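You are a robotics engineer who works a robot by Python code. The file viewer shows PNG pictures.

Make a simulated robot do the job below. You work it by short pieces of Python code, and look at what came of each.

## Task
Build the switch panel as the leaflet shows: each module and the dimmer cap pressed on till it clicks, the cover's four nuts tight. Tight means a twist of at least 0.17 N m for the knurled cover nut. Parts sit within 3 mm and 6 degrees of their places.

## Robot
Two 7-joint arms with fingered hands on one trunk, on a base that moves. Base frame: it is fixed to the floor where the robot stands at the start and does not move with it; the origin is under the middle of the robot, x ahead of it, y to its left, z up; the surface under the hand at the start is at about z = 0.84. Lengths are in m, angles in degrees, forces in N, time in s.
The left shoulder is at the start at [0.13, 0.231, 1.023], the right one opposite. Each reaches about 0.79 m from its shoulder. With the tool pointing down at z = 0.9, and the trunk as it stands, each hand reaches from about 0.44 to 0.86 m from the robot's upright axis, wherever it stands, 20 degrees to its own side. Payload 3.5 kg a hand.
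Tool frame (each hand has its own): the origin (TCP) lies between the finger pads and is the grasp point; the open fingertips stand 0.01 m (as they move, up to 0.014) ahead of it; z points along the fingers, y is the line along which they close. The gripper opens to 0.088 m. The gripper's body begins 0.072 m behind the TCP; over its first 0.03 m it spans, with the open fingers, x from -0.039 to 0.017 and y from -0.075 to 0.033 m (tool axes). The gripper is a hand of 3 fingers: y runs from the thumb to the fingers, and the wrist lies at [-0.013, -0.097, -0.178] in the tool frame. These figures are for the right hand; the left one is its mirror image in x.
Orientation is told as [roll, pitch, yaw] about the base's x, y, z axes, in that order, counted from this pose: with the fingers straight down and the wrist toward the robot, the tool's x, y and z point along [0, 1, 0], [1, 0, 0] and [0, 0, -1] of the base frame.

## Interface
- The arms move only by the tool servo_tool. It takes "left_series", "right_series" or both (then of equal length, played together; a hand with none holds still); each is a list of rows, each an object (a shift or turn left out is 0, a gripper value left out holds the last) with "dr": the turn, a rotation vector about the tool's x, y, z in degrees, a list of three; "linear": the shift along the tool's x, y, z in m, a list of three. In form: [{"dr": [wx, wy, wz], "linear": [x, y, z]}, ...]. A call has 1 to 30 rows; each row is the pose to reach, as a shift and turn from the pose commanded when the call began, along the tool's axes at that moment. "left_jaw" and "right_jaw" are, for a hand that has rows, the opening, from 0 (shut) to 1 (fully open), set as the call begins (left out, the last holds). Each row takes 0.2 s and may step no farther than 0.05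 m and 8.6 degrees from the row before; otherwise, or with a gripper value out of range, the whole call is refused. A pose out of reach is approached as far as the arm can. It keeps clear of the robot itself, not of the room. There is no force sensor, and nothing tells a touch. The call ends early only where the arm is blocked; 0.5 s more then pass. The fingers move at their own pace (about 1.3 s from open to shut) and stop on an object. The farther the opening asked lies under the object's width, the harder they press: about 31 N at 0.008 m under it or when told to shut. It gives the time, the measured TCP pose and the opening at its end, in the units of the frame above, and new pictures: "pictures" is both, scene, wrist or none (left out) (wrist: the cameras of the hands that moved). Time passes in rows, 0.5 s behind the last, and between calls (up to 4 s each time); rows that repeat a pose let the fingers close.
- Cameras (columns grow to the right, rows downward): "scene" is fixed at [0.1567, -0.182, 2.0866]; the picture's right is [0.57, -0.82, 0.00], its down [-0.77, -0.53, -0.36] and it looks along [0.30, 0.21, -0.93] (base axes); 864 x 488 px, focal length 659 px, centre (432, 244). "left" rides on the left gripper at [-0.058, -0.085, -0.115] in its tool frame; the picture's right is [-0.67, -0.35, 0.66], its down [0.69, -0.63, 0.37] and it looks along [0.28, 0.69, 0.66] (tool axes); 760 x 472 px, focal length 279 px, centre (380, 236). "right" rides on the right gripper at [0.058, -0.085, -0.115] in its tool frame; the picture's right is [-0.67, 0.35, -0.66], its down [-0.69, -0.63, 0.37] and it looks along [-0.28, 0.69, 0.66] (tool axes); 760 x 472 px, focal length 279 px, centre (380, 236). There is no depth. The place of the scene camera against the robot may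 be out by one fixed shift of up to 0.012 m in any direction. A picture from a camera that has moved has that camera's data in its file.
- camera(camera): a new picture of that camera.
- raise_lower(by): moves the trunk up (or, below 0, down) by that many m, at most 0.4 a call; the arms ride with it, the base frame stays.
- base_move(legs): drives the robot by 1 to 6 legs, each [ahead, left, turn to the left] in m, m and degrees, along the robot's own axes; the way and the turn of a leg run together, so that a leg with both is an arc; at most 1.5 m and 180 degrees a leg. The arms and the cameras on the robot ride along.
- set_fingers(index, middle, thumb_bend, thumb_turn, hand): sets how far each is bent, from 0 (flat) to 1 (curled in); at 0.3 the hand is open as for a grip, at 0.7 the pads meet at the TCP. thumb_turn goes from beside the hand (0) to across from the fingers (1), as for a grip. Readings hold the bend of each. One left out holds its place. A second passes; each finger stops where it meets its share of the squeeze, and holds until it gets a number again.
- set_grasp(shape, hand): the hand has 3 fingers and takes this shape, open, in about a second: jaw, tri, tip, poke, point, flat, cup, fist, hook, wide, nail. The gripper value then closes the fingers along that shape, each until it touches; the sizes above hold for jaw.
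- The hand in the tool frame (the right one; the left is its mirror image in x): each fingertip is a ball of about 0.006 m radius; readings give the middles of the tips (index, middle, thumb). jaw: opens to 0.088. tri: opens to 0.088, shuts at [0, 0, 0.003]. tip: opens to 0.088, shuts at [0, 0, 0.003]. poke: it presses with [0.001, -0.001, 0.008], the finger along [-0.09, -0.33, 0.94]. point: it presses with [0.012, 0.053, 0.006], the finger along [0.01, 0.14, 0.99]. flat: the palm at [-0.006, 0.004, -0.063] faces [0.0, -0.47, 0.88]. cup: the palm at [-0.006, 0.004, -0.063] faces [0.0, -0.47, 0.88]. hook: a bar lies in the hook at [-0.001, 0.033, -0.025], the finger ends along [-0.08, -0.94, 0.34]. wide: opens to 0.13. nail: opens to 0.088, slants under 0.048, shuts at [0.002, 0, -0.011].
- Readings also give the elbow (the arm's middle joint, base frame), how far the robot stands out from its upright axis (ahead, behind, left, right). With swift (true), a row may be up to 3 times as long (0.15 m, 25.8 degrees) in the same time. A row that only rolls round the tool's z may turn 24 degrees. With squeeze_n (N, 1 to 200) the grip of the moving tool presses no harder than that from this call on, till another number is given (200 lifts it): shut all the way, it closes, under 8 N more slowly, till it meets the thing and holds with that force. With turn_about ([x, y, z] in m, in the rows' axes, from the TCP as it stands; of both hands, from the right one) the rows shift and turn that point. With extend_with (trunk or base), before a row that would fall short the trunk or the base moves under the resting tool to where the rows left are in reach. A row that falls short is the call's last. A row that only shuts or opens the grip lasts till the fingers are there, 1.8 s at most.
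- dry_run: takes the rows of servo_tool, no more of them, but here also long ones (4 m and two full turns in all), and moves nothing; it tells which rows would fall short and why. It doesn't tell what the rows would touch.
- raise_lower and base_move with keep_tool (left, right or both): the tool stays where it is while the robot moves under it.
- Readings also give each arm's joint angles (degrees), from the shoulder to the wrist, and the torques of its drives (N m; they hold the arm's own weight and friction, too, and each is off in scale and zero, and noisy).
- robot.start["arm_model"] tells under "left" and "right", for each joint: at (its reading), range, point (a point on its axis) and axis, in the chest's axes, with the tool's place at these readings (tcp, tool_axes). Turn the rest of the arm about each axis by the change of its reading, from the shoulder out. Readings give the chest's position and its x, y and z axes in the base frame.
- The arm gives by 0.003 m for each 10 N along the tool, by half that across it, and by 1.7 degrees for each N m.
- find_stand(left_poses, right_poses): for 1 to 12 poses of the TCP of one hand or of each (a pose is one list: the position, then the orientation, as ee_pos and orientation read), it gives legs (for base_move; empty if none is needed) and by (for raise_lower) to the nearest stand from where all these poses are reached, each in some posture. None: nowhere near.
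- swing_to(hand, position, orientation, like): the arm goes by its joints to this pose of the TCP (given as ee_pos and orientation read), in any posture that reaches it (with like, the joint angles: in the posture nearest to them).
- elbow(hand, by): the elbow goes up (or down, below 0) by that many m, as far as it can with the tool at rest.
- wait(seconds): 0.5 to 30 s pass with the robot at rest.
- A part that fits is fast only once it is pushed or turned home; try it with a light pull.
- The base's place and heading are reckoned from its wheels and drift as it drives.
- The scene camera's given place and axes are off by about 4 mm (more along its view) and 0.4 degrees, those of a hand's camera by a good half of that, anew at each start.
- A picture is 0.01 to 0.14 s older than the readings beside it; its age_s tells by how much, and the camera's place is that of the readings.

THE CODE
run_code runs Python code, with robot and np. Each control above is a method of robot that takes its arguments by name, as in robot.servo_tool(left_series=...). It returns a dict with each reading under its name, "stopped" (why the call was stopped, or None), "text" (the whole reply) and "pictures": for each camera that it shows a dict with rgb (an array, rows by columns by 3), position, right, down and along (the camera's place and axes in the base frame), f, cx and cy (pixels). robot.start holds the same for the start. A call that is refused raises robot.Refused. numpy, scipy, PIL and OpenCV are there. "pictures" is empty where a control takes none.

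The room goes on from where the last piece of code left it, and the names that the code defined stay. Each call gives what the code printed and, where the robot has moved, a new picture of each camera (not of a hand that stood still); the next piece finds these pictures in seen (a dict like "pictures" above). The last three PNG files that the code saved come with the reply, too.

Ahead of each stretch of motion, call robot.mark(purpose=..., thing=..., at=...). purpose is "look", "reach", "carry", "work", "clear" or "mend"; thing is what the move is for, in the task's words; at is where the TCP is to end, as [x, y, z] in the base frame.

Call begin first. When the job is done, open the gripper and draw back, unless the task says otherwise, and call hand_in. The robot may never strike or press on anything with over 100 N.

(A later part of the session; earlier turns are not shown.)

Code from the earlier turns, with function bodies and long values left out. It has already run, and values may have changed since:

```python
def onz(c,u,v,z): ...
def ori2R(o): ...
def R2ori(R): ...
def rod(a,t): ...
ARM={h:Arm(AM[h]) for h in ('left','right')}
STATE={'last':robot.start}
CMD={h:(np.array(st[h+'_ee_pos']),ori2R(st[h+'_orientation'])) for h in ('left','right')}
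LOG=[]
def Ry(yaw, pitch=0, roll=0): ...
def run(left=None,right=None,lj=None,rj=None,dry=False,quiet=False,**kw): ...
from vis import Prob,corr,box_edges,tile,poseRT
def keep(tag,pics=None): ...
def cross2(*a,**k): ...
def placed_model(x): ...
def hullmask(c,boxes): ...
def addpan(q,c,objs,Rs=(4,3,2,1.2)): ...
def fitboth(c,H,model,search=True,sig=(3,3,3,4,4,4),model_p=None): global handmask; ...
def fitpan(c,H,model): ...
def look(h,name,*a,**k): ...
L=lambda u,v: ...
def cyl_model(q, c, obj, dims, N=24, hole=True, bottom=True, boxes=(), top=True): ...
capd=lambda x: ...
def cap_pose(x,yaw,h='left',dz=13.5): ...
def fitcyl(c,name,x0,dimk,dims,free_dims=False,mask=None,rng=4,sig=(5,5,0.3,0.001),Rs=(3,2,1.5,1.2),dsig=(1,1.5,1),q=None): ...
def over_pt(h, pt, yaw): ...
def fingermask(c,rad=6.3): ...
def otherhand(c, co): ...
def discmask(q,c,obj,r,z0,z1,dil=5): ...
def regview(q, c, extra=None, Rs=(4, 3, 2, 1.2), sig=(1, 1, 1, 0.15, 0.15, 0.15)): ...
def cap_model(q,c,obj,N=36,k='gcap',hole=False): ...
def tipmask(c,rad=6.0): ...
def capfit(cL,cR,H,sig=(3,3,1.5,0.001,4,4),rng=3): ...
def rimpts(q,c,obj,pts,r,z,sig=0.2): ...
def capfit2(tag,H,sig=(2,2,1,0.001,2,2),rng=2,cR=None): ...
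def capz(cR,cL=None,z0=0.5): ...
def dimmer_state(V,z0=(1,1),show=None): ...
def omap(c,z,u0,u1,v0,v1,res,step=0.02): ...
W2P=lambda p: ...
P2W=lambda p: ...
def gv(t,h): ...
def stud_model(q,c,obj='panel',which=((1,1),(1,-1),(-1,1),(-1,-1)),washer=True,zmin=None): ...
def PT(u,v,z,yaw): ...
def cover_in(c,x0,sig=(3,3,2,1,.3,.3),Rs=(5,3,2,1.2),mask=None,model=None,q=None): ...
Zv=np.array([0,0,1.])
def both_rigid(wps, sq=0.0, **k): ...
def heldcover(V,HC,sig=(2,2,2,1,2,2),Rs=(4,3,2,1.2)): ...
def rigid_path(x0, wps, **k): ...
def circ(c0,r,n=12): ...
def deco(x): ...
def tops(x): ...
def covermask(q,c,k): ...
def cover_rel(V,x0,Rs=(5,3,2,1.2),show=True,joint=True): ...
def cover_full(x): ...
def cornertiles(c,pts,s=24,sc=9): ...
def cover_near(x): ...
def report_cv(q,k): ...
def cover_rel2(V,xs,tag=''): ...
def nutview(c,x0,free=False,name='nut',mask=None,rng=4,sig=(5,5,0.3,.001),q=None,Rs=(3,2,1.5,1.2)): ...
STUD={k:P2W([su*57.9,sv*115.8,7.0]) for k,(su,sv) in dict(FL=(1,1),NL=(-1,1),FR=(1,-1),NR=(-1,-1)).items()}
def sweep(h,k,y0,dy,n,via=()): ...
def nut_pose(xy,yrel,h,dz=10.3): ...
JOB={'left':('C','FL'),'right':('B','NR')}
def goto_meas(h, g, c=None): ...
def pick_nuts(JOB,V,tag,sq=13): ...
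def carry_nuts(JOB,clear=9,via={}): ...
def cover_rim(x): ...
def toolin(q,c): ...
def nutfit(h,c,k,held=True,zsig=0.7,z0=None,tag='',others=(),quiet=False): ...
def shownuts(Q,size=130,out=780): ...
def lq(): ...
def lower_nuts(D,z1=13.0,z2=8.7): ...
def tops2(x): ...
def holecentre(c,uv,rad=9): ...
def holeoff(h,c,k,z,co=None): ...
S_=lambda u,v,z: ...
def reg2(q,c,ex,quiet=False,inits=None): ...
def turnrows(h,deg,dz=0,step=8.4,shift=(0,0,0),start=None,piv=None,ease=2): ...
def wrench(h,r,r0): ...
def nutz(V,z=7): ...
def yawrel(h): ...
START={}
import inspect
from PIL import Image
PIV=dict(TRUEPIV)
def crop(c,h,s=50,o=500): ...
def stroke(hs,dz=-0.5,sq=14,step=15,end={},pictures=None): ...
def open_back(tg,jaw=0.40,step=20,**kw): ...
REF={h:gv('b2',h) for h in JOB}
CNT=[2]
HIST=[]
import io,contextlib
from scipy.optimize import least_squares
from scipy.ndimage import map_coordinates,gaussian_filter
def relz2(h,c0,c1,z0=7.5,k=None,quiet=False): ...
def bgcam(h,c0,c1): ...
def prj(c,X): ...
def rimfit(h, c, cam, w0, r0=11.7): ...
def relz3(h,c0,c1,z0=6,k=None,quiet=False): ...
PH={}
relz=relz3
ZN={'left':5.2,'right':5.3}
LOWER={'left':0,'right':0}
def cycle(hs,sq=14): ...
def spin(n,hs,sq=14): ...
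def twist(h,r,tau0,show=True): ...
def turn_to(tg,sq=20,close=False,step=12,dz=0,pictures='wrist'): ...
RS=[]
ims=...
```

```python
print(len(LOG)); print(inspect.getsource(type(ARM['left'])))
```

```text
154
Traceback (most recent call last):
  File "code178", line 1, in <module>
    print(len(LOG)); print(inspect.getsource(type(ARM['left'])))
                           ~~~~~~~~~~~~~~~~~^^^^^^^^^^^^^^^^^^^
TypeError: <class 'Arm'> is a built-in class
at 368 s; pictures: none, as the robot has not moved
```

```python
am=robot.start['arm_model'];print(type(am['left']), am['left'] if not isinstance(am['left'],dict) else {k:(v if k!='joints' else v[:2]) for k,v in am['left'].items()})
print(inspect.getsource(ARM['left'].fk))
print(vars(ARM['left']).keys())
```

```text
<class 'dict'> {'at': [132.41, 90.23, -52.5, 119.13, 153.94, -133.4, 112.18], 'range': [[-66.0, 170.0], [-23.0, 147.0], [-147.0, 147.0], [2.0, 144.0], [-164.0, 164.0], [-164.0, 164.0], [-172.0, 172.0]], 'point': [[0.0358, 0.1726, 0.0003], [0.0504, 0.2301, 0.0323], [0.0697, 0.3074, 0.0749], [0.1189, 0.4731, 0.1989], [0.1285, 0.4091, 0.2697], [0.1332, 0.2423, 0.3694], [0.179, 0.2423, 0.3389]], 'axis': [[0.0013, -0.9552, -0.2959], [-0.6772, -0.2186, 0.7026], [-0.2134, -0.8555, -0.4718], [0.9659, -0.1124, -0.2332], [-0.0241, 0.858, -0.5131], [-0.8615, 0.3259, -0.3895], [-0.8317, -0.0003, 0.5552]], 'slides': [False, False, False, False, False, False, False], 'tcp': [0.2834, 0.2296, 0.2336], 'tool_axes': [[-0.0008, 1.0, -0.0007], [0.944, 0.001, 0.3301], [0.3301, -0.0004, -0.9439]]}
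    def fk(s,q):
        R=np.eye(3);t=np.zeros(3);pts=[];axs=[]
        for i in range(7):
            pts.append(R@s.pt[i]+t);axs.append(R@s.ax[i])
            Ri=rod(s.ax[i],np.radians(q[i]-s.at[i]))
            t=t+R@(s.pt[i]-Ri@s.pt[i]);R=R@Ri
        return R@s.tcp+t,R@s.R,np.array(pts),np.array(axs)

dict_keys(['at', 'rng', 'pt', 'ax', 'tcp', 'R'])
at 368 s; pictures: none, as the robot has not moved
```

```python
def greg(h,r):
    s=ARM[h];q=r[h+'_joint angles'];CR_=np.array(r['chest axes']).T;g=CR_.T@np.array([0,0,9.81]);R=np.eye(3);Rs=[];axs=[]
    for i in range(7):
        axs.append(R@s.ax[i]);R=R@rod(s.ax[i],np.radians(q[i]-s.at[i]));Rs.append(R)
    Y=np.zeros((7,21))
    for i in range(7):
        for j in range(i,7): Y[i,3*j:3*j+3]=np.cross(g,axs[i])@Rs[j]
    return Y
GM={}
for h in ('left','right'):
    Ls=[r for r in LOG if h+'_joint torques' in r];Q=np.array([r[h+'_joint angles'] for r in Ls]);TA=np.array([r[h+'_joint torques'] for r in Ls]);Y=np.array([greg(h,r) for r in Ls])
    dq=np.diff(Q,axis=0,prepend=Q[:1]);sg=np.tanh(dq/1.0);mv=np.abs(dq).max(1)>0.5;mv[-1]=False
    wg=np.array([.4,.4,.3,.2,.07,.07,.02])
    def mod(x,Y,sg): return (Y@x[:21])*(1+x[21:28])+x[28:35]+x[35:42]*sg
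    f=lambda x:np.r_[((mod(x,Y,sg)-TA)/wg)[mv].ravel(),x[:21]*0.3,x[21:28]/0.03]
    x=least_squares(f,np.zeros(42),loss='soft_l1').x;x=least_squares(f,x,loss='cauchy').x;GM[h]=x
    e=(mod(x,Y,sg)-TA)[mv];print(h,mv.sum(),'mad',(1.48*np.median(abs(e),0)).round(3),'scale',x[21:28].round(3),'off',x[28:35].round(2),'fric',x[35:].round(2))
def twist2(h,r,rp,show=True):
    sg=np.tanh((np.array(r[h+'_joint angles'])-rp[h+'_joint angles'])/1.0);x=GM[h];t0=mod(x,greg(h,r),sg)
    w,sd=twist(h,r,t0);Rt=ori2R(r[h+'_orientation'])
    if show: print(h,'t',r['t'],'F tool',(Rt.T@w[:3]).round(1),'M',w[3:].round(2),'+-%.2f'%sd[5],'tips x',[round(t[0]*1e3,1) for t in r[h+'_fingertips']],'dtau',(np.array(r[h+'_joint torques'])-t0).round(2))
    return w
for h in JOB:
    for i in range(len(LOG)-12,len(LOG)): twist2(h,LOG[i],LOG[i-1])
```

```text
left 110 mad [0.654 0.791 0.322 0.397 0.073 0.067 0.032] scale [ 0.093 -0.007  0.013 -0.015  0.002 -0.004 -0.   ] off [ 1.49  0.21  1.91  0.21  0.09 -0.07 -0.05] fric [ 0.08  0.03  0.02 -0.   -0.   -0.   -0.01]
right 91 mad [0.5   0.434 0.254 0.444 0.078 0.094 0.046] scale [ 0.005 -0.334 -0.006  0.002  0.     0.001  0.   ] off [-1.77  0.05 -3.99 -0.39  0.04 -0.04 -0.  ] fric [-0.08  0.1  -0.    0.03 -0.   -0.   -0.01]
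left t 333.6 F tool [-0.2 -0.   0.3] M [ 0.03 -0.01 -0.  ] +-0.06 tips x [-4.8, 9.6, -0.3] dtau [-0.4  -0.33  0.17  0.04 -0.02 -0.01  0.  ]
left t 336.5 F tool [-2.5  0.   1.2] M [ 0.04 -0.    0.02] +-0.05 tips x [-4.6, 9.0, -0.2] dtau [-0.24 -1.68 -0.46  0.72  0.45  0.15  0.06]
left t 339.8 F tool [-0.1 -0.4  0.2] M [ 0.04 -0.05 -0.04] +-0.06 tips x [-4.2, 10.0, 0.3] dtau [-0.08 -0.31  0.13  0.36 -0.03  0.01 -0.02]
left t 343.1 F tool [-3.7  0.7  1.3] M [ 0.06 -0.05  0.06] +-0.05 tips x [-3.3, 9.8, -0.3] dtau [-0.4  -2.21 -0.37  1.28  0.56  0.38  0.11]
left t 346.4 F tool [0.5 0.3 0.3] M [-0.03 -0.02  0.03] +-0.06 tips x [-5.3, 9.0, 1.0] dtau [ 0.16  0.71 -0.46  0.17  0.02  0.04  0.03]
left t 349.2 F tool [-2.8 -1.4 -2. ] M [-0.01 -0.03 -0.03] +-0.05 tips x [-5.1, 8.6, -0.6] dtau [ 0.47 -0.77  0.96  1.2   0.55  0.36  0.06]
left t 352.6 F tool [0.6 0.1 0.3] M [0.02 0.02 0.08] +-0.06 tips x [-5.2, 10.1, 0.2] dtau [ 0.02 -0.35 -0.44 -0.13  0.1  -0.03  0.03]
left t 355.9 F tool [ 0.6 -0.8  1.5] M [ 0.01 -0.02  0.04] +-0.05 tips x [-3.7, 10.3, -2.3] dtau [-0.55  0.75 -1.02 -0.11 -0.1  -0.26 -0.02]
left t 359.1 F tool [-0.2 -0.3  0.3] M [ 0.03 -0.05 -0.05] +-0.06 tips x [-4.8, 10.2, -0.7] dtau [ 0.26 -0.2  -0.23  0.35 -0.04  0.04 -0.02]
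left t 362.4 F tool [ 4.1 -4.2 -2.4] M [-0.06 -0.01 -0.04] +-0.05 tips x [-6.1, 10.5, -5.1] dtau [ 0.09  3.72  0.64 -0.94 -0.58 -0.73 -0.15]
left t 365.9 F tool [-0.6 -0.2  1. ] M [ 0.03 -0.04 -0.06] +-0.06 tips x [-5.4, 9.7, 0.6] dtau [-0.64 -0.32  0.14  0.38 -0.01  0.09 -0.02]
left t 368.4 F tool [-2.3 -1.  -2.2] M [-0.05  0.01 -0.2 ] +-0.06 tips x [-6.8, 9.2, -7.7] dtau [ 1.04 -0.62  1.53  0.54 -0.04  0.39 -0.06]
right t 333.6 F tool [0.4 0.5 0.2] M [-0.   -0.04 -0.02] +-0.05 tips x [4.6, -8.8, -0.6] dtau [-0.05  0.09  0.12  0.26 -0.02  0.1   0.01]
right t 336.5 F tool [ 2.2 -0.5 -0.3] M [-0.01  0.07 -0.06] +-0.05 tips x [4.8, -9.9, -0.2] dtau [ 0.04 -0.29  0.73 -0.67 -0.16  0.16  0.07]
right t 339.8 F tool [0.2 0.3 0.1] M [-0.02 -0.02 -0.06] +-0.05 tips x [4.4, -10.4, 0.2] dtau [ 0.16 -0.18 -0.01  0.05 -0.01  0.03  0.04]
right t 343.1 F tool [ 1.4  0.3 -2.4] M [-0.    0.07 -0.03] +-0.05 tips x [5.2, -8.8, -0.2] dtau [ 1.    0.    0.67 -0.91 -0.3  -0.14  0.05]
right t 346.4 F tool [ 0.1 -1.  -0.9] M [ 0.   -0.01  0.01] +-0.05 tips x [5.0, -9.3, -0.8] dtau [ 0.19  0.28  0.17  0.05  0.03 -0.04 -0.01]
right t 349.2 F tool [ 3.1 -0.  -1.3] M [-0.01  0.06 -0.08] +-0.05 tips x [6.7, -9.8, -0.6] dtau [ 1.07 -0.39  0.65 -1.09 -0.43  0.07  0.13]
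right t 352.6 F tool [0.2 0.4 0.4] M [ 0.01 -0.04 -0.04] +-0.05 tips x [5.1, -9.8, -0.5] dtau [-0.1   0.31 -0.08  0.22 -0.04  0.07  0.02]
right t 355.9 F tool [ 0.8  0.3 -1. ] M [-0.02  0.11 -0.03] +-0.05 tips x [5.0, -9.8, -1.5] dtau [-0.35 -0.05  0.64 -0.77 -0.04 -0.08 -0.  ]
right t 359.1 F tool [ 0.6 -0.5 -0.1] M [-0.02 -0.07 -0.06] +-0.05 tips x [6.2, -9.5, 0.2] dtau [ 0.12  0.22  0.06  0.49 -0.03 -0.02  0.02]
right t 362.4 F tool [-0.9  1.5 -0.7] M [-0.01 -0.05 -0.1 ] +-0.05 tips x [4.4, -9.9, -0.8] dtau [-0.31  0.28 -0.05 -0.13 -0.13 -0.34  0.1 ]
right t 365.9 F tool [ 0.2 -0.5 -0.1] M [0.04 0.02 0.08] +-0.05 tips x [4.6, -10.8, 1.0] dtau [-0.56  0.46  0.11  0.14  0.1   0.03 -0.04]
right t 368.4 F tool [-3.  -0.1 -2. ] M [-0.02  0.04 -0.12] +-0.05 tips x [5.0, -10.6, -2.8] dtau [ 0.5   0.53  0.17 -1.18 -0.3  -0.58  0.02]
at 368 s; pictures: none, as the robot has not moved
```

```python
for _ in range(4):
    r=robot.camera(camera='left');print(r.get('t'),r.get('left_joint torques'),r.get('right_joint torques'),r.get('left_fingertips'))
print(r['text'][:600])
```

```text
None None None None
None None None None
None None None None
None None None None
taken
at 368 s; pictures: none, as the robot has not moved
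```

```python
def hold_twist(hs,n=3):
    W={h:[] for h in hs}
    for _ in range(n):
        r=robot.wait(seconds=0.5)
        for h in hs: W[h].append(twist2(h,r,r))
    for h in hs: print(h,'mean Mz %.3f'%np.mean(W[h],0)[5],'F',np.mean(W[h],0)[:3].round(1))
    return W
W=hold_twist(['left','right'])
```

```text
left t 368.9 F tool [ 0.2 -3.1 -1.7] M [-0.01 -0.02 -0.11] +-0.06 tips x [-5.0, 9.6, -6.8] dtau [ 1.05 -0.56  0.51  1.05  0.36  0.24 -0.1 ]
right t 368.9 F tool [-2.2  0.1 -0.9] M [ 0.01 -0.01 -0.08] +-0.05 tips x [5.0, -9.9, -2.1] dtau [ 0.01  0.86  0.05 -0.69 -0.28 -0.41  0.01]
left t 369.4 F tool [ 1.  -2.5 -1. ] M [ 0.01  0.01 -0.12] +-0.06 tips x [-5.0, 10.0, -5.4] dtau [ 0.66 -0.68  0.18  0.65  0.37  0.06 -0.15]
right t 369.4 F tool [-2.9  0.7 -0.8] M [-0.01  0.06 -0.05] +-0.05 tips x [5.0, -9.9, -2.1] dtau [ 0.24  0.53 -0.18 -1.21 -0.26 -0.52 -0.02]
left t 369.9 F tool [ 1.6 -2.3 -0.5] M [ 0.03 -0.03 -0.15] +-0.06 tips x [-5.0, 10.0, -4.5] dtau [ 0.03 -0.5   0.06  0.8   0.34 -0.06 -0.19]
right t 369.9 F tool [-2.   1.2  0.5] M [-0.01  0.06 -0.1 ] +-0.05 tips x [4.4, -9.9, -1.0] dtau [-0.2   0.24 -0.35 -1.03 -0.17 -0.38  0.04]
left mean Mz -0.130 F [-2.7 -0.7  1.1]
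right mean Mz -0.081 F [ 1.5 -1.9  0.4]
at 370 s; pictures: scene
```

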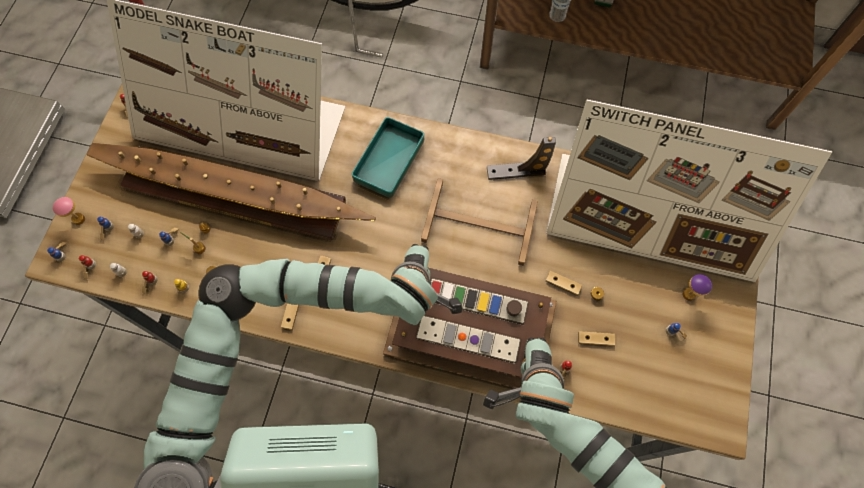

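```python
rp=STATE['last']
r=turn_to({'left':-12,'right':-30},sq=31,close=True,step=10)
for h in JOB: twist2(h,r,r)
V=keep('i17_b',r['pictures']);tile([crop(V[h],h,45,500) for h in JOB]).save('a.png')
```

```text
left t 371.3 yaw cmd 9.0 [0.0, 0.2, 8.8] tips [[-7.1, 3.1, -1.1], [11.0, 15.4, 3.4], [-6.5, -3.6, -1.6]] tau [-2.91, -0.94, -2.86, -0.28] err [ 0.4 -5.1  0.6] None
right t 371.3 yaw cmd -9.0 [0.2, -0.2, -8.5] tips [[5.8, 12.5, 2.8], [-10.6, 11.6, 2.5], [-3.3, -14.6, 1.8]] tau [-3.01, 0.01, -1.04, 0.06] err [ 0.4 -0.4  0.1] None
left t 371.3 F tool [16.7 -1.8  3.3] M [-0.13 -0.01  0.23] +-0.05 tips x [-7.1, 11.0, -6.5] dtau [-4.2   9.21 -3.48 -2.84 -0.65 -2.78 -0.27]
right t 371.3 F tool [-5.5  0.2 -0.9] M [-0.03  0.04 -0.25] +-0.06 tips x [5.8, -10.6, -3.3] dtau [-0.88  1.   -0.78 -0.53  0.29 -0.82  0.02]
at 371 s; pictures: scene, right, left, a.png
```

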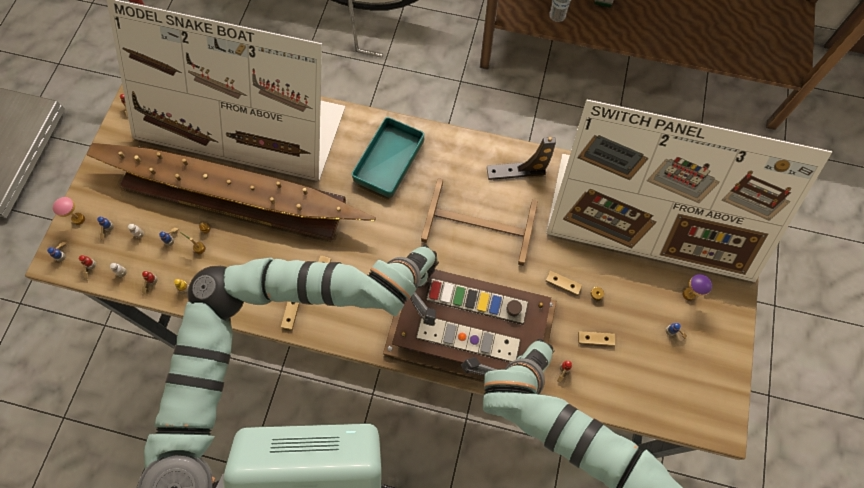

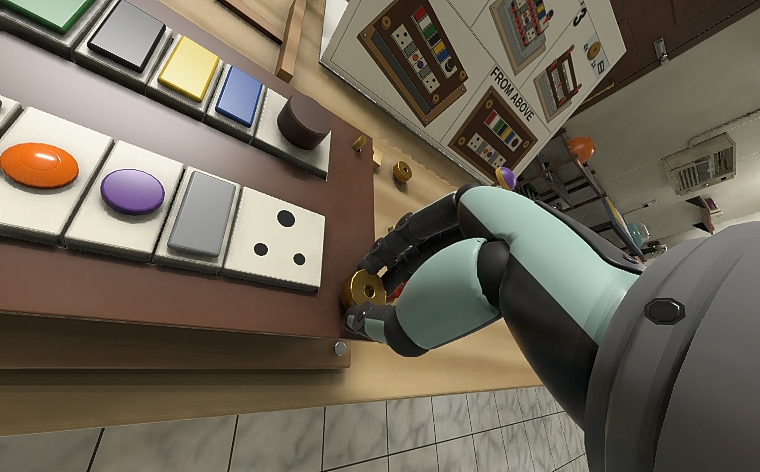

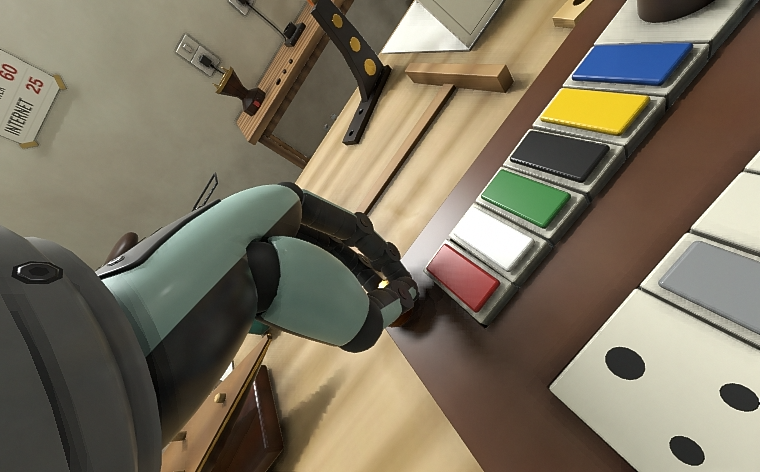

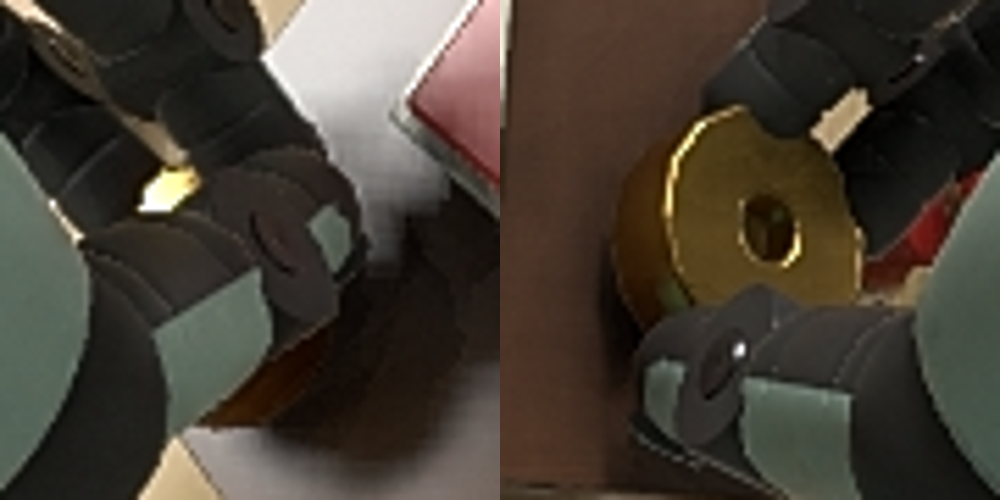

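```python
h='left';Rg_=Ry(21+30,0,0);pt=START[h]+Rg_[:,0]*0.002
p,R=CMD[h];aL=[(p,R)]*4+[(START[h],R)]+turnrows(h,30-yawrel(h),start=(START[h],R),piv=np.zeros(3),step=12,shift=pt-START[h])
aR=turnrows('right',-14,step=3,ease=1)
robot.mark(purpose='mend',thing='cover nut',at=pt.tolist())
r=run(left=aL,right=aR,lj=0.42,pictures='wrist')
for h in JOB: twist2(h,r,r);print(r[h+'_fingertips'])
V=keep('i17_c',r['pictures']);tile([crop(V[h],h,45,500) for h in JOB]).save('a.png')
O=nutz(V,5)
```

```text
left t 373.8 pos [0.4772 0.0767 0.9155] ori [-0.1, 0.2, 51.2] w 0.0378 err mm [-0.6  0.4  0.2] q [123.5, 29.3, -81.8, 83.5, 115.0, -123.3, 151.5]
right t 373.8 pos [ 0.4541 -0.1832  0.9134] ori [-0.1, 0.1, -22.5] w 0.0125 err mm [-1.1 -2.2 -1.2] q [141.5, 83.9, -110.3, 134.9, 113.4, -109.2, 153.3]
left joints allow a turn about the tool's z of: [170.0, -40.0]
right joints allow a turn about the tool's z of: [40.0, -140.0]
left t 373.8 F tool [ 0.3 -0.3 -0.2] M [-0.   -0.05 -0.04] +-0.06 tips x [-5.3, 8.6, -0.3] dtau [-0.16  0.35  0.24  0.41 -0.03 -0.   -0.01]
[[-0.0053, 0.0246, 0.0032], [0.0086, 0.0243, 0.0028], [-0.0003, -0.0254, 0.0026]]
right t 373.8 F tool [ 2.   0.8 -0.4] M [ 0.03  0.05 -0.16] +-0.05 tips x [6.5, -9.9, -3.6] dtau [ 0.63  0.4   0.29 -0.77 -0.26  0.14  0.2 ]
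[[0.0065, 0.013, 0.0034], [-0.0099, 0.0113, 0.0023], [-0.0036, -0.0142, 0.0021]]
right NR px 368.7 289.3 offset at z=5.0 [-0.01  0.24] | nearest the axis at z=4.74 [0.04 0.01] | TCP vs stud [-0.2 -1.7 12.4]
left FL px 396.2 290.2 offset at z=5.0 [0.06 0.82] | nearest the axis at z=5.88 [-0.27  0.12] | TCP vs stud [-1.1  2.5 13.6]
at 374 s; pictures: scene, right, left, a.png
```

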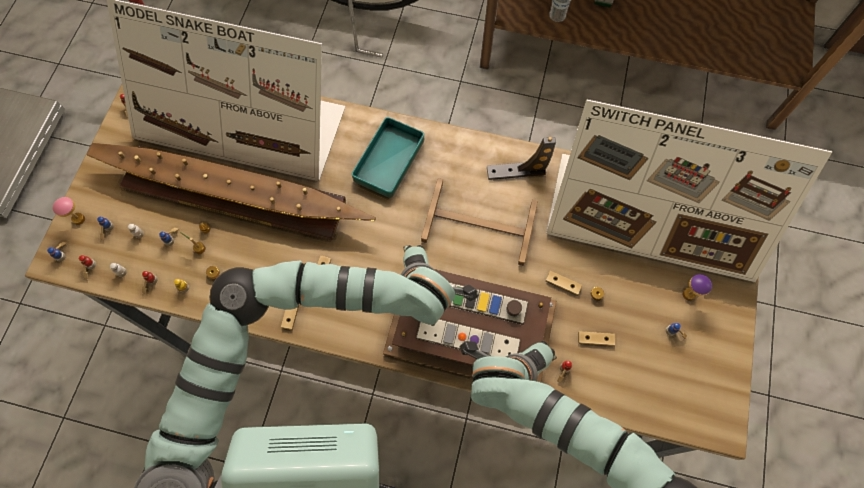

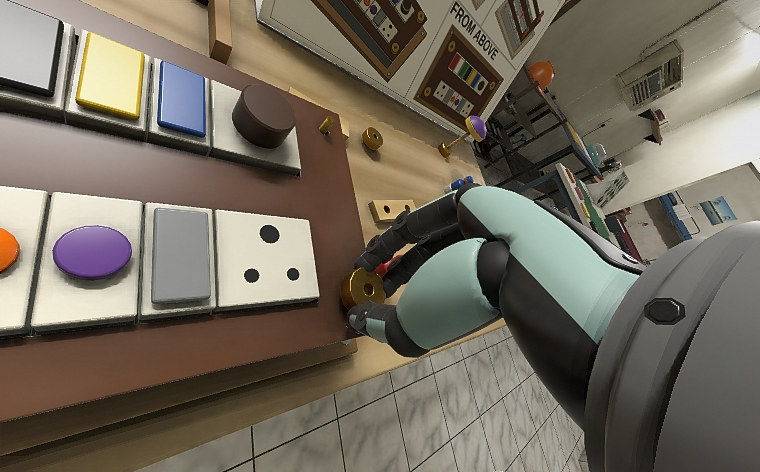

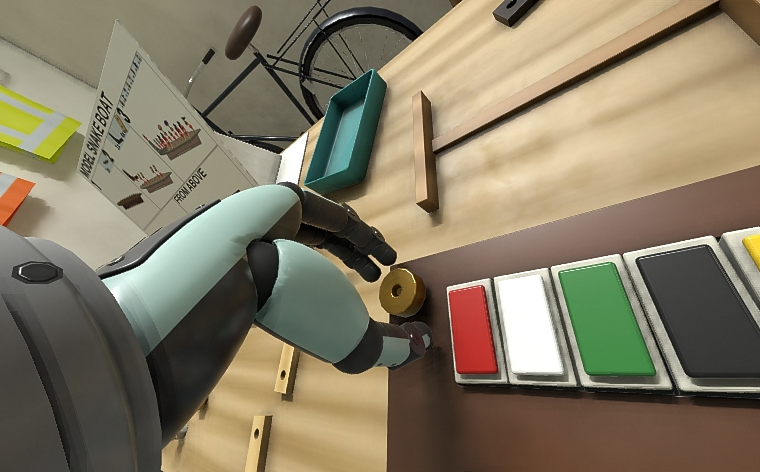

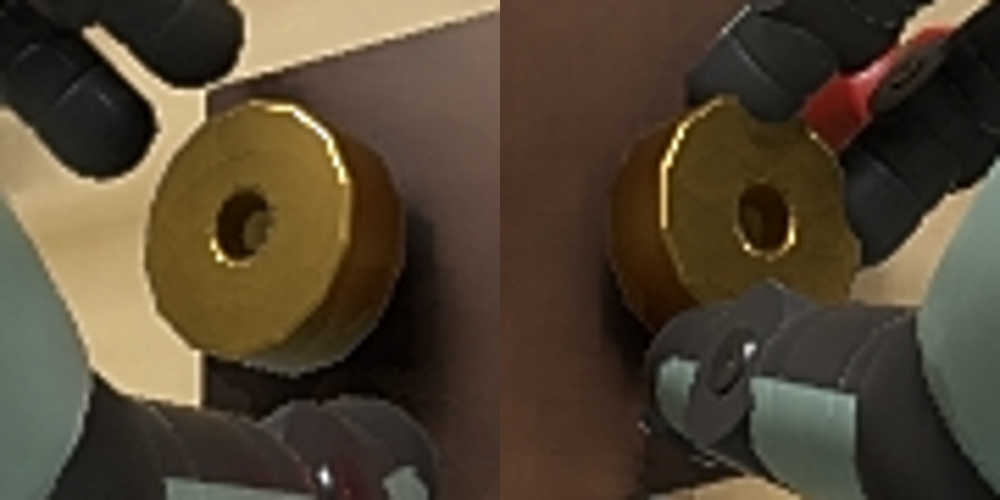

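```python
def facet(h,c,z=5.0,k=None,show=None):
    k=k or JOB[h][1];zz=STUD[k][2]+(z+9.6)*1e-3
    rgb=c['rgb'].astype(np.float32);gold=((rgb[...,0]-rgb[...,2])>0.36*rgb[...,0])&(rgb[...,1]>0.62*rgb[...,0])&(rgb[...,0]>50)
    u,v=holecentre(c,(370,290) if h=='right' else (396,291))[:2];w=onz(c,u,v,zz)
    g=np.sqrt(rgb);th=np.radians(np.arange(0,360,1.5));r0=11.9;rs=np.arange(r0-1.6,r0+1.61,0.05)
    for it in range(4):
        X=w+1e-3*rs[None,:,None]*np.stack([np.cos(th),np.sin(th),0*th],1)[:,None,:];p=prj(c,X)-.5
        I=np.stack([map_coordinates(g[...,j],[p[...,1],p[...,0]],order=3) for j in range(3)],-1)
        gi=map_coordinates(gold.astype(float),[p[:,0,1],p[:,0,0]],order=1)>0.9
        D_=np.linalg.norm(gaussian_filter(np.gradient(I,axis=1),(0.7,3,0),mode=('wrap','nearest','nearest')),axis=2)
        j=D_.argmax(1);r=rs[j];ok=(j>3)&(j<len(rs)-4)&gi
        A=np.c_[np.ones_like(th),np.cos(th),np.sin(th),np.cos(14*th),np.sin(14*th),np.cos(2*th),np.sin(2*th),np.cos(3*th),np.sin(3*th),np.cos(4*th),np.sin(4*th)]
        s=least_squares(lambda y:np.r_[(A@y-r)[ok],y[5:]*1.5],np.r_[r0,np.zeros(10)],loss='cauchy',f_scale=0.15).x;w[:2]+=s[1:3]*1e-3
    ph=np.degrees(np.arctan2(s[4],s[3]))/14%(360/14);print(h,c['tag'],'hand yaw %.1f'%R2ori(c['tcp'][1])[2],'facet phase %.1f amp %.2f r %.2f used %d'%(ph,np.hypot(s[3],s[4]),s[0],ok.sum()))
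    if show is not None:
        im=crop(c,h,35,560);u0=(398 if h=='left' else 366)-35;from PIL import ImageDraw;d=ImageDraw.Draw(im)
        for a in np.radians(ph+np.arange(14)*360/14):
            q=prj(c,w+1e-3*np.array([[s[0]+.6],[s[0]+1.5]])*[np.cos(a),np.sin(a),0]);d.line([tuple(x) for x in (q-[u0,260])*8],fill=(0,255,255),width=2)
        show.append(im)
    return ph
ims=[]
for t in ('e16','b16','i17_0','i17_b','i17_c'): facet('right',gv(t,'right'),show=ims)
for t in ('b16','i17_c'): facet('left',gv(t,'left'),5.5,show=ims)
tile(ims,3).save('a.png')
```

```text
right e16 hand yaw -42.2 facet phase 7.1 amp 0.08 r 11.73 used 164
right b16 hand yaw 54.9 facet phase 4.4 amp 0.17 r 11.20 used 92
right i17_0 hand yaw 23.2 facet phase 13.7 amp 0.11 r 12.07 used 146
right i17_b hand yaw -8.4 facet phase 5.4 amp 0.14 r 11.19 used 115
right i17_c hand yaw -22.5 facet phase 9.2 amp 0.11 r 12.06 used 143
left b16 hand yaw 66.9 facet phase 8.1 amp 0.10 r 12.41 used 234
left i17_c hand yaw 51.2 facet phase 16.1 amp 0.12 r 12.44 used 231
at 374 s; pictures: a.png
```

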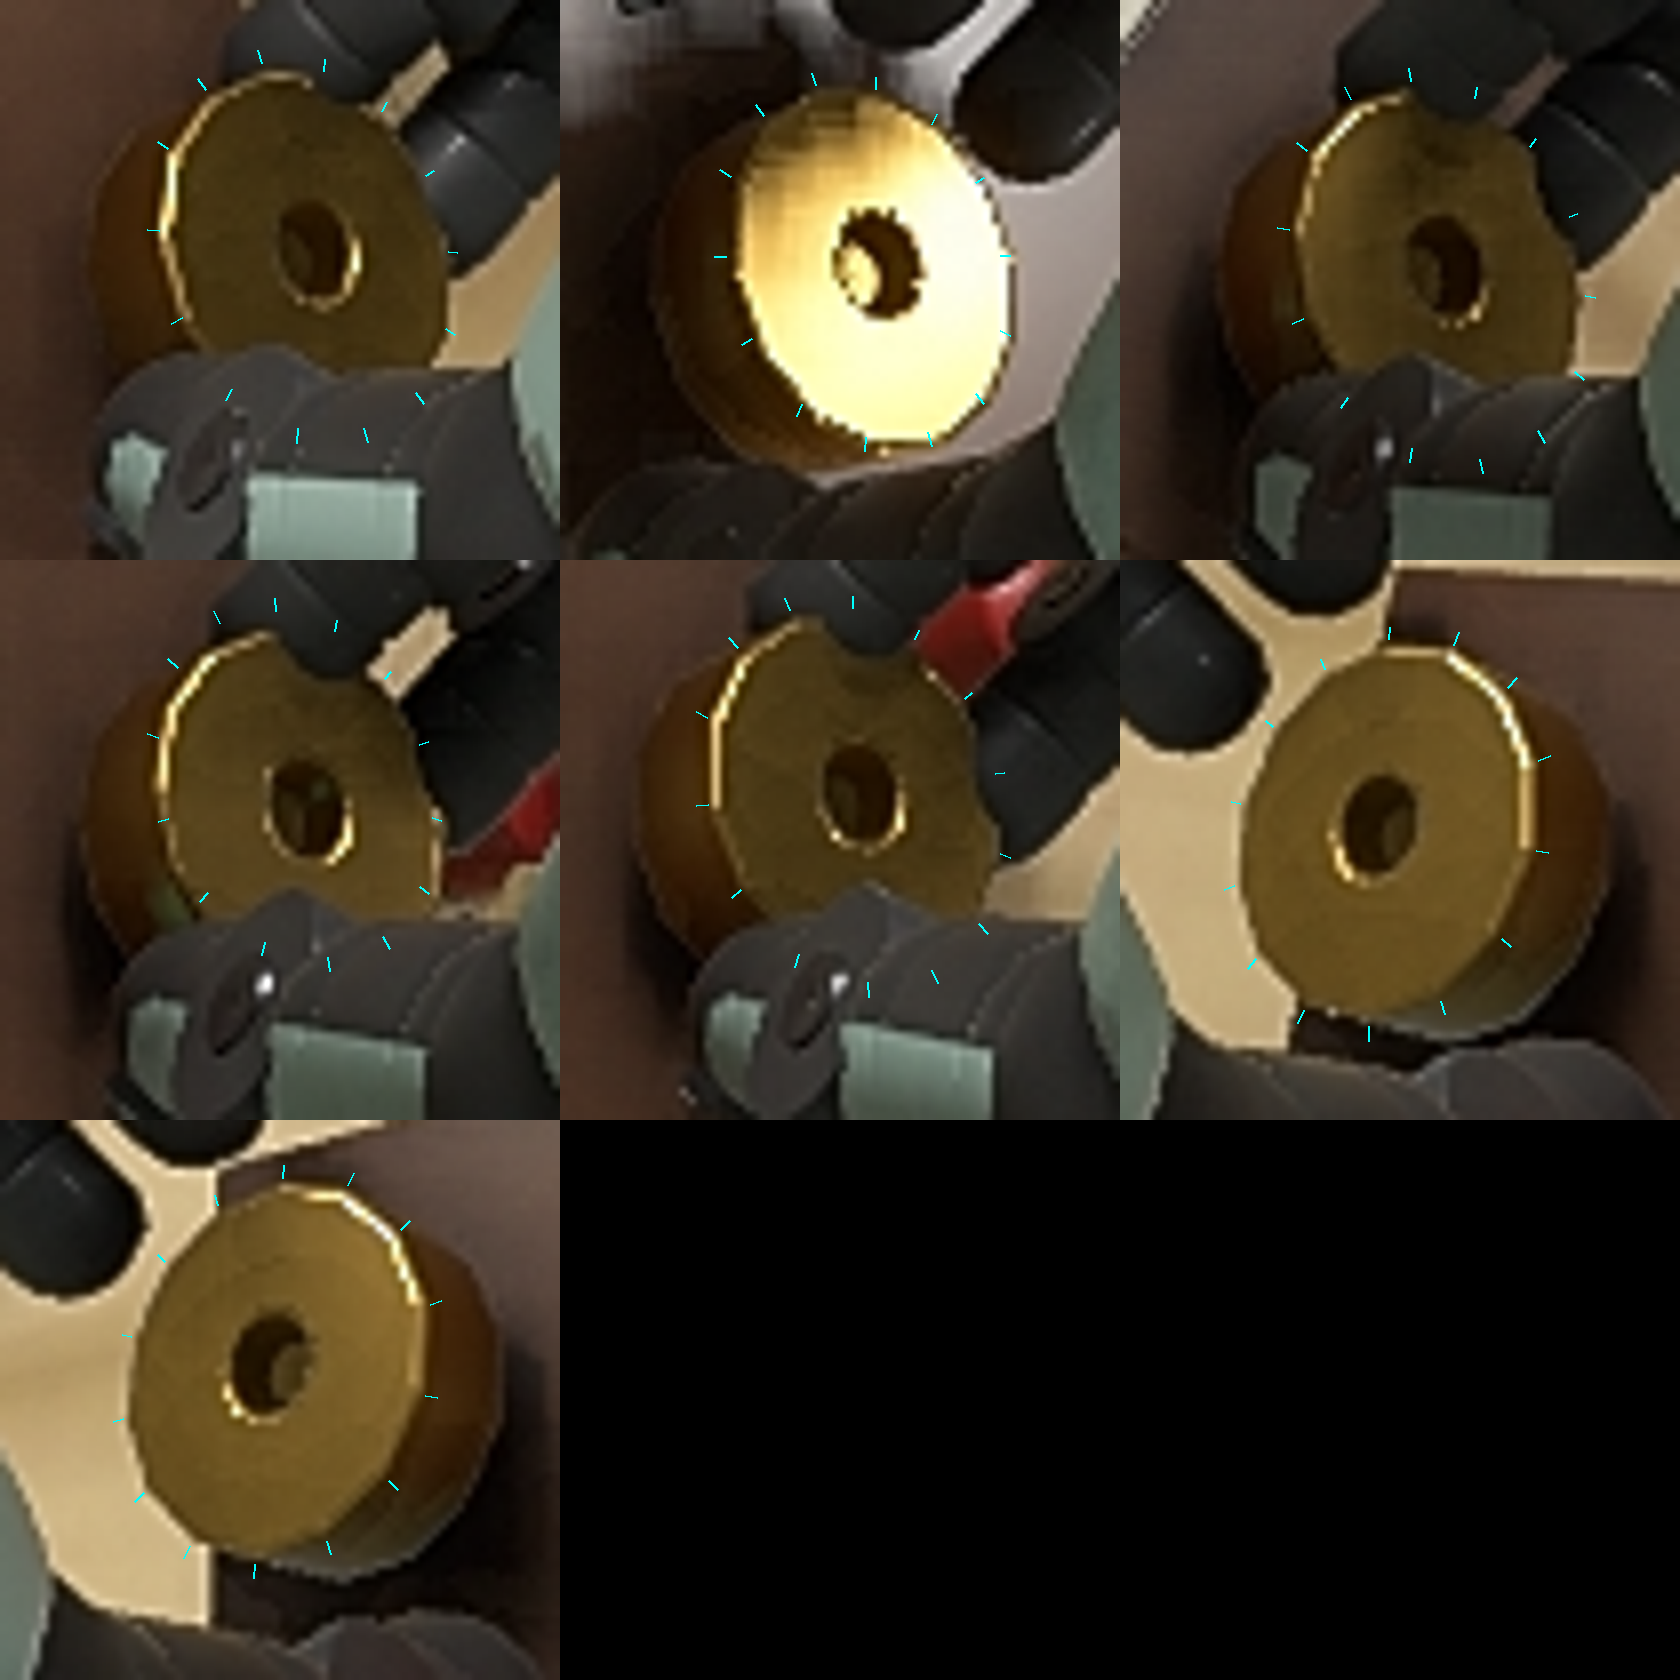

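```python
def facet(h,c,z=5.0,k=None,show=None,quiet=False):
    k=k or JOB[h][1];zz=STUD[k][2]+(z+9.6)*1e-3
    rgb=c['rgb'].astype(np.float32);gold=((rgb[...,0]-rgb[...,2])>0.33*rgb[...,0])&(rgb[...,1]>0.6*rgb[...,0])&(rgb[...,0]>45)|(rgb[...,1]>235)
    g=np.sqrt(rgb);u,v=holecentre(c,(370,290) if h=='right' else (396,291))[:2];w=onz(c,u,v,zz)
    def prof(w,th,rs):
        X=w+1e-3*rs[None,:,None]*np.stack([np.cos(th),np.sin(th),0*th],1)[:,None,:];p=prj(c,X)-.5
        return np.stack([map_coordinates(g[...,j],[p[...,1],p[...,0]],order=3) for j in range(3)],-1),p
    th=np.radians(np.arange(0,360,1.5));rs=np.arange(10.2,14.0,0.05)
    I,p=prof(w,th,rs);gi=np.minimum(map_coordinates(gold.astype(float),[p[:,8,1],p[:,8,0]],order=1),map_coordinates(gold.astype(float),[p[:,0,1],p[:,0,0]],order=1))>0.9
    D_=np.linalg.norm(gaussian_filter(np.gradient(I,axis=1),(0.7,3,0),mode=('wrap','nearest','nearest')),axis=2)
    j=D_.argmax(1);r=rs[j];ok=(j>3)&(j<len(rs)-4)&gi
    A=np.c_[np.cos(14*th),np.sin(14*th),np.ones_like(th),np.array([f(n*th) for n in range(1,6) for f in (np.cos,np.sin)]).T]
    s=least_squares(lambda y:np.r_[(A@y-r)[ok],y[3:]*0.5],np.r_[0,0,np.median(r[ok]),np.zeros(10)],loss='cauchy',f_scale=0.15).x
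    ph=np.degrees(np.arctan2(s[1],s[0]))/14%(360/14);hy=R2ori(c['tcp'][1])[2]
    if not quiet: print(h,c['tag'],'hand yaw %.1f'%hy,'facet phase %.1f (in hand %.1f) amp %.2f r %.2f used %d'%(ph,(ph-hy)%(360/14),np.hypot(s[0],s[1]),s[2],ok.sum()))
    if show is not None:
        # polar strip in hand angles
        t2=np.radians(np.arange(0,360,0.25)+hy);I2,_=prof(w,t2,np.arange(14.5,9.5,-0.04));im=Image.fromarray(np.clip(I2.transpose(1,0,2)**2,0,255).astype(np.uint8));from PIL import ImageDraw;d=ImageDraw.Draw(im)
        for a in ((ph-hy)%(360/14)+np.arange(14)*360/14)*4: d.line([(a,0),(a,18)],fill=(0,255,255),width=2)
        d.text((3,100),h+c['tag'],fill=(255,0,0));show.append(im)
    return ph
ims=[]
for t in ('e16','b16','i17_0','i17_b','i17_c'): facet('right',gv(t,'right'),show=ims)
for t in ('b16','i17_c'): facet('left',gv(t,'left'),5.5,show=ims)
tile(ims,1).save('a.png')
```

```text
right e16 hand yaw -42.2 facet phase 8.0 (in hand 24.4) amp 0.15 r 11.88 used 169
right b16 hand yaw 54.9 facet phase 5.0 (in hand 1.5) amp 0.11 r 11.58 used 219
right i17_0 hand yaw 23.2 facet phase 14.7 (in hand 17.2) amp 0.13 r 12.09 used 134
right i17_b hand yaw -8.4 facet phase 13.4 (in hand 21.8) amp 0.10 r 12.08 used 142
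right i17_c hand yaw -22.5 facet phase 9.0 (in hand 5.8) amp 0.11 r 12.08 used 150
left b16 hand yaw 66.9 facet phase 8.2 (in hand 18.4) amp 0.11 r 12.41 used 236
left i17_c hand yaw 51.2 facet phase 15.8 (in hand 16.0) amp 0.10 r 12.43 used 237
at 374 s; pictures: a.png
```

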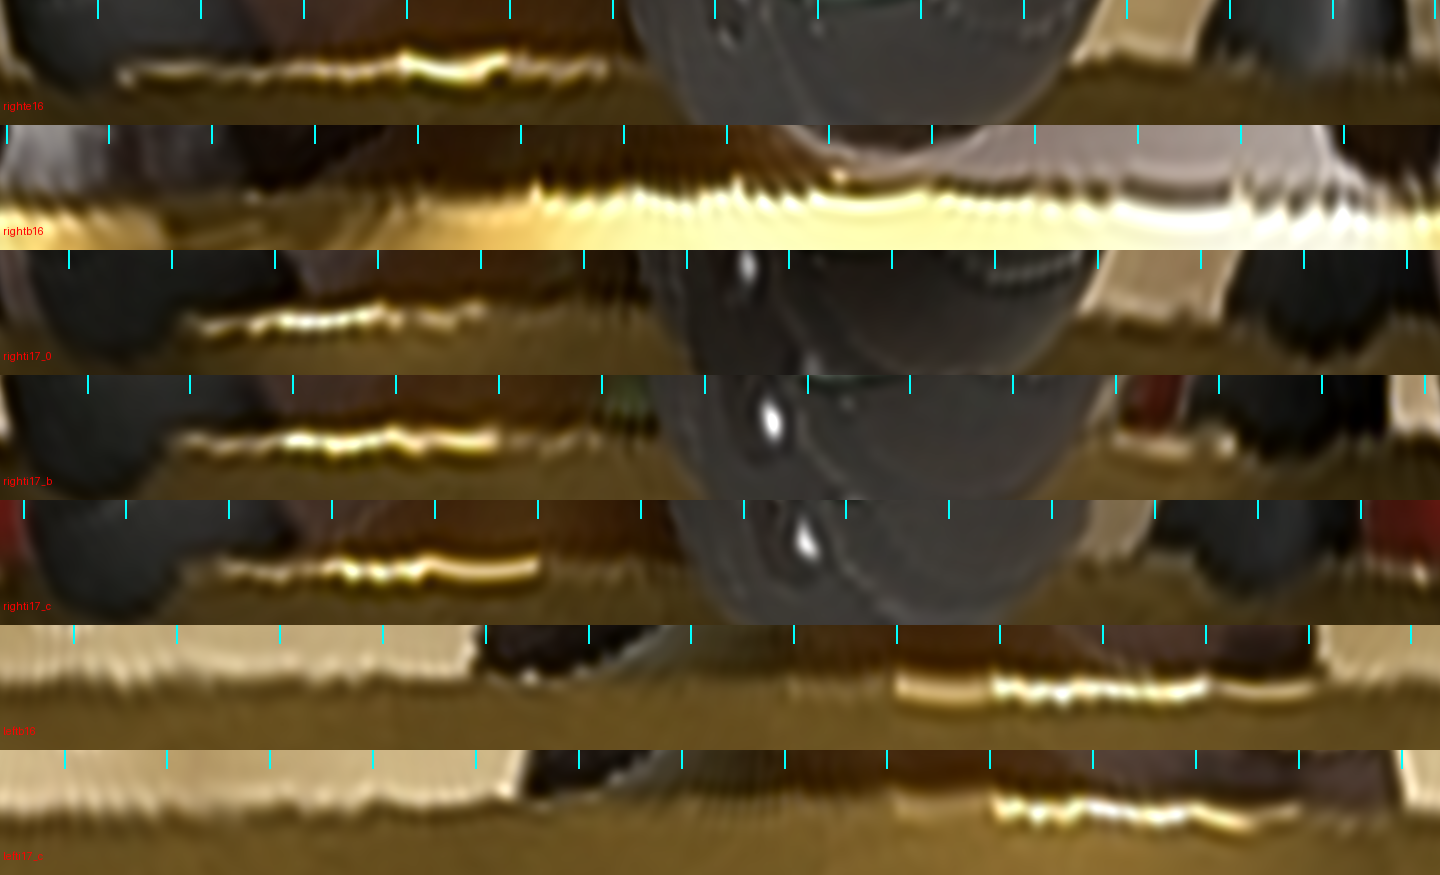

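```python
PIV['left']=np.array([-0.0017,0,0])
robot.mark(purpose='work',thing='cover nut',at=CMD['left'][0].tolist())
a={'left':[CMD['left']]*2+turnrows('left',-27,dz=-1.0,step=12,ease=1.5),'right':[CMD['right']]*3+turnrows('right',-63-yawrel('right'),dz=-0.7,step=12,ease=1.5)}
print(len(a['left']),len(a['right']))
r=run(**a,lj=0,rj=0,squeeze_n=31,pictures='wrist')
ims=[];V=keep('i17_d',r['pictures'])
for h in JOB:
    twist2(h,r,r);print(r[h+'_fingertips'],'yaw lag %.1f'%(r[h+'_orientation'][2]-yawrel(h)-21));facet(h,gv('i17_c',h),show=ims);facet(h,V[h],show=ims)
tile(ims,1).save('b.png');tile([crop(V[h],h,45,500) for h in JOB]).save('a.png')
```

```text
5 6
left t 376.4 pos [0.4815 0.076  0.9135] ori [0.3, 0.1, 24.3] w 0.0135 err mm [ 3.  -0.8 -0.8] q [112.8, 35.5, -69.3, 93.7, 98.6, -113.7, 121.9]
right t 376.4 pos [ 0.4626 -0.1828  0.9113] ori [0.1, -0.2, -41.9] w 0.0064 err mm [ 7.2 -1.7 -2.6] q [147.0, 75.3, -118.2, 128.4, 125.0, -114.2, 172.9]
left joints allow a turn about the tool's z of: [140.0, -60.0]
right joints allow a turn about the tool's z of: [20.0, -160.0]
left t 376.4 F tool [4.2 1.6 2.8] M [-0.04  0.06 -0.05] +-0.06 tips x [-3.8, 10.5, -6.8] dtau [-1.75  1.81 -1.62 -1.08  0.03 -0.65 -0.16]
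[[-0.0038, 0.0131, 0.0034], [0.0105, 0.01, 0.002], [-0.0068, -0.0142, 0.0008]] yaw lag 0.3
left i17_c hand yaw 51.2 facet phase 15.9 (in hand 16.1) amp 0.11 r 12.49 used 237
left i17_d hand yaw 24.3 facet phase 6.9 (in hand 8.3) amp 0.32 r 11.86 used 41
right t 376.4 F tool [-19.3 -17.   -0.9] M [ 0.02 -0.4  -0.16] +-0.05 tips x [5.4, -10.1, 12.4] dtau [-1.49 -0.86 -0.34  8.3   4.23  1.6  -0.41]
[[0.0054, 0.0057, 0.0004], [-0.0101, 0.009, 0.0035], [0.0124, 0.0152, -0.0112]] yaw lag 0.1
right i17_c hand yaw -22.5 facet phase 9.0 (in hand 5.8) amp 0.11 r 12.08 used 150
right i17_d hand yaw -41.9 facet phase 18.9 (in hand 9.3) amp 0.61 r 12.16 used 48
at 377 s; pictures: scene, right, left, b.png, a.png
```

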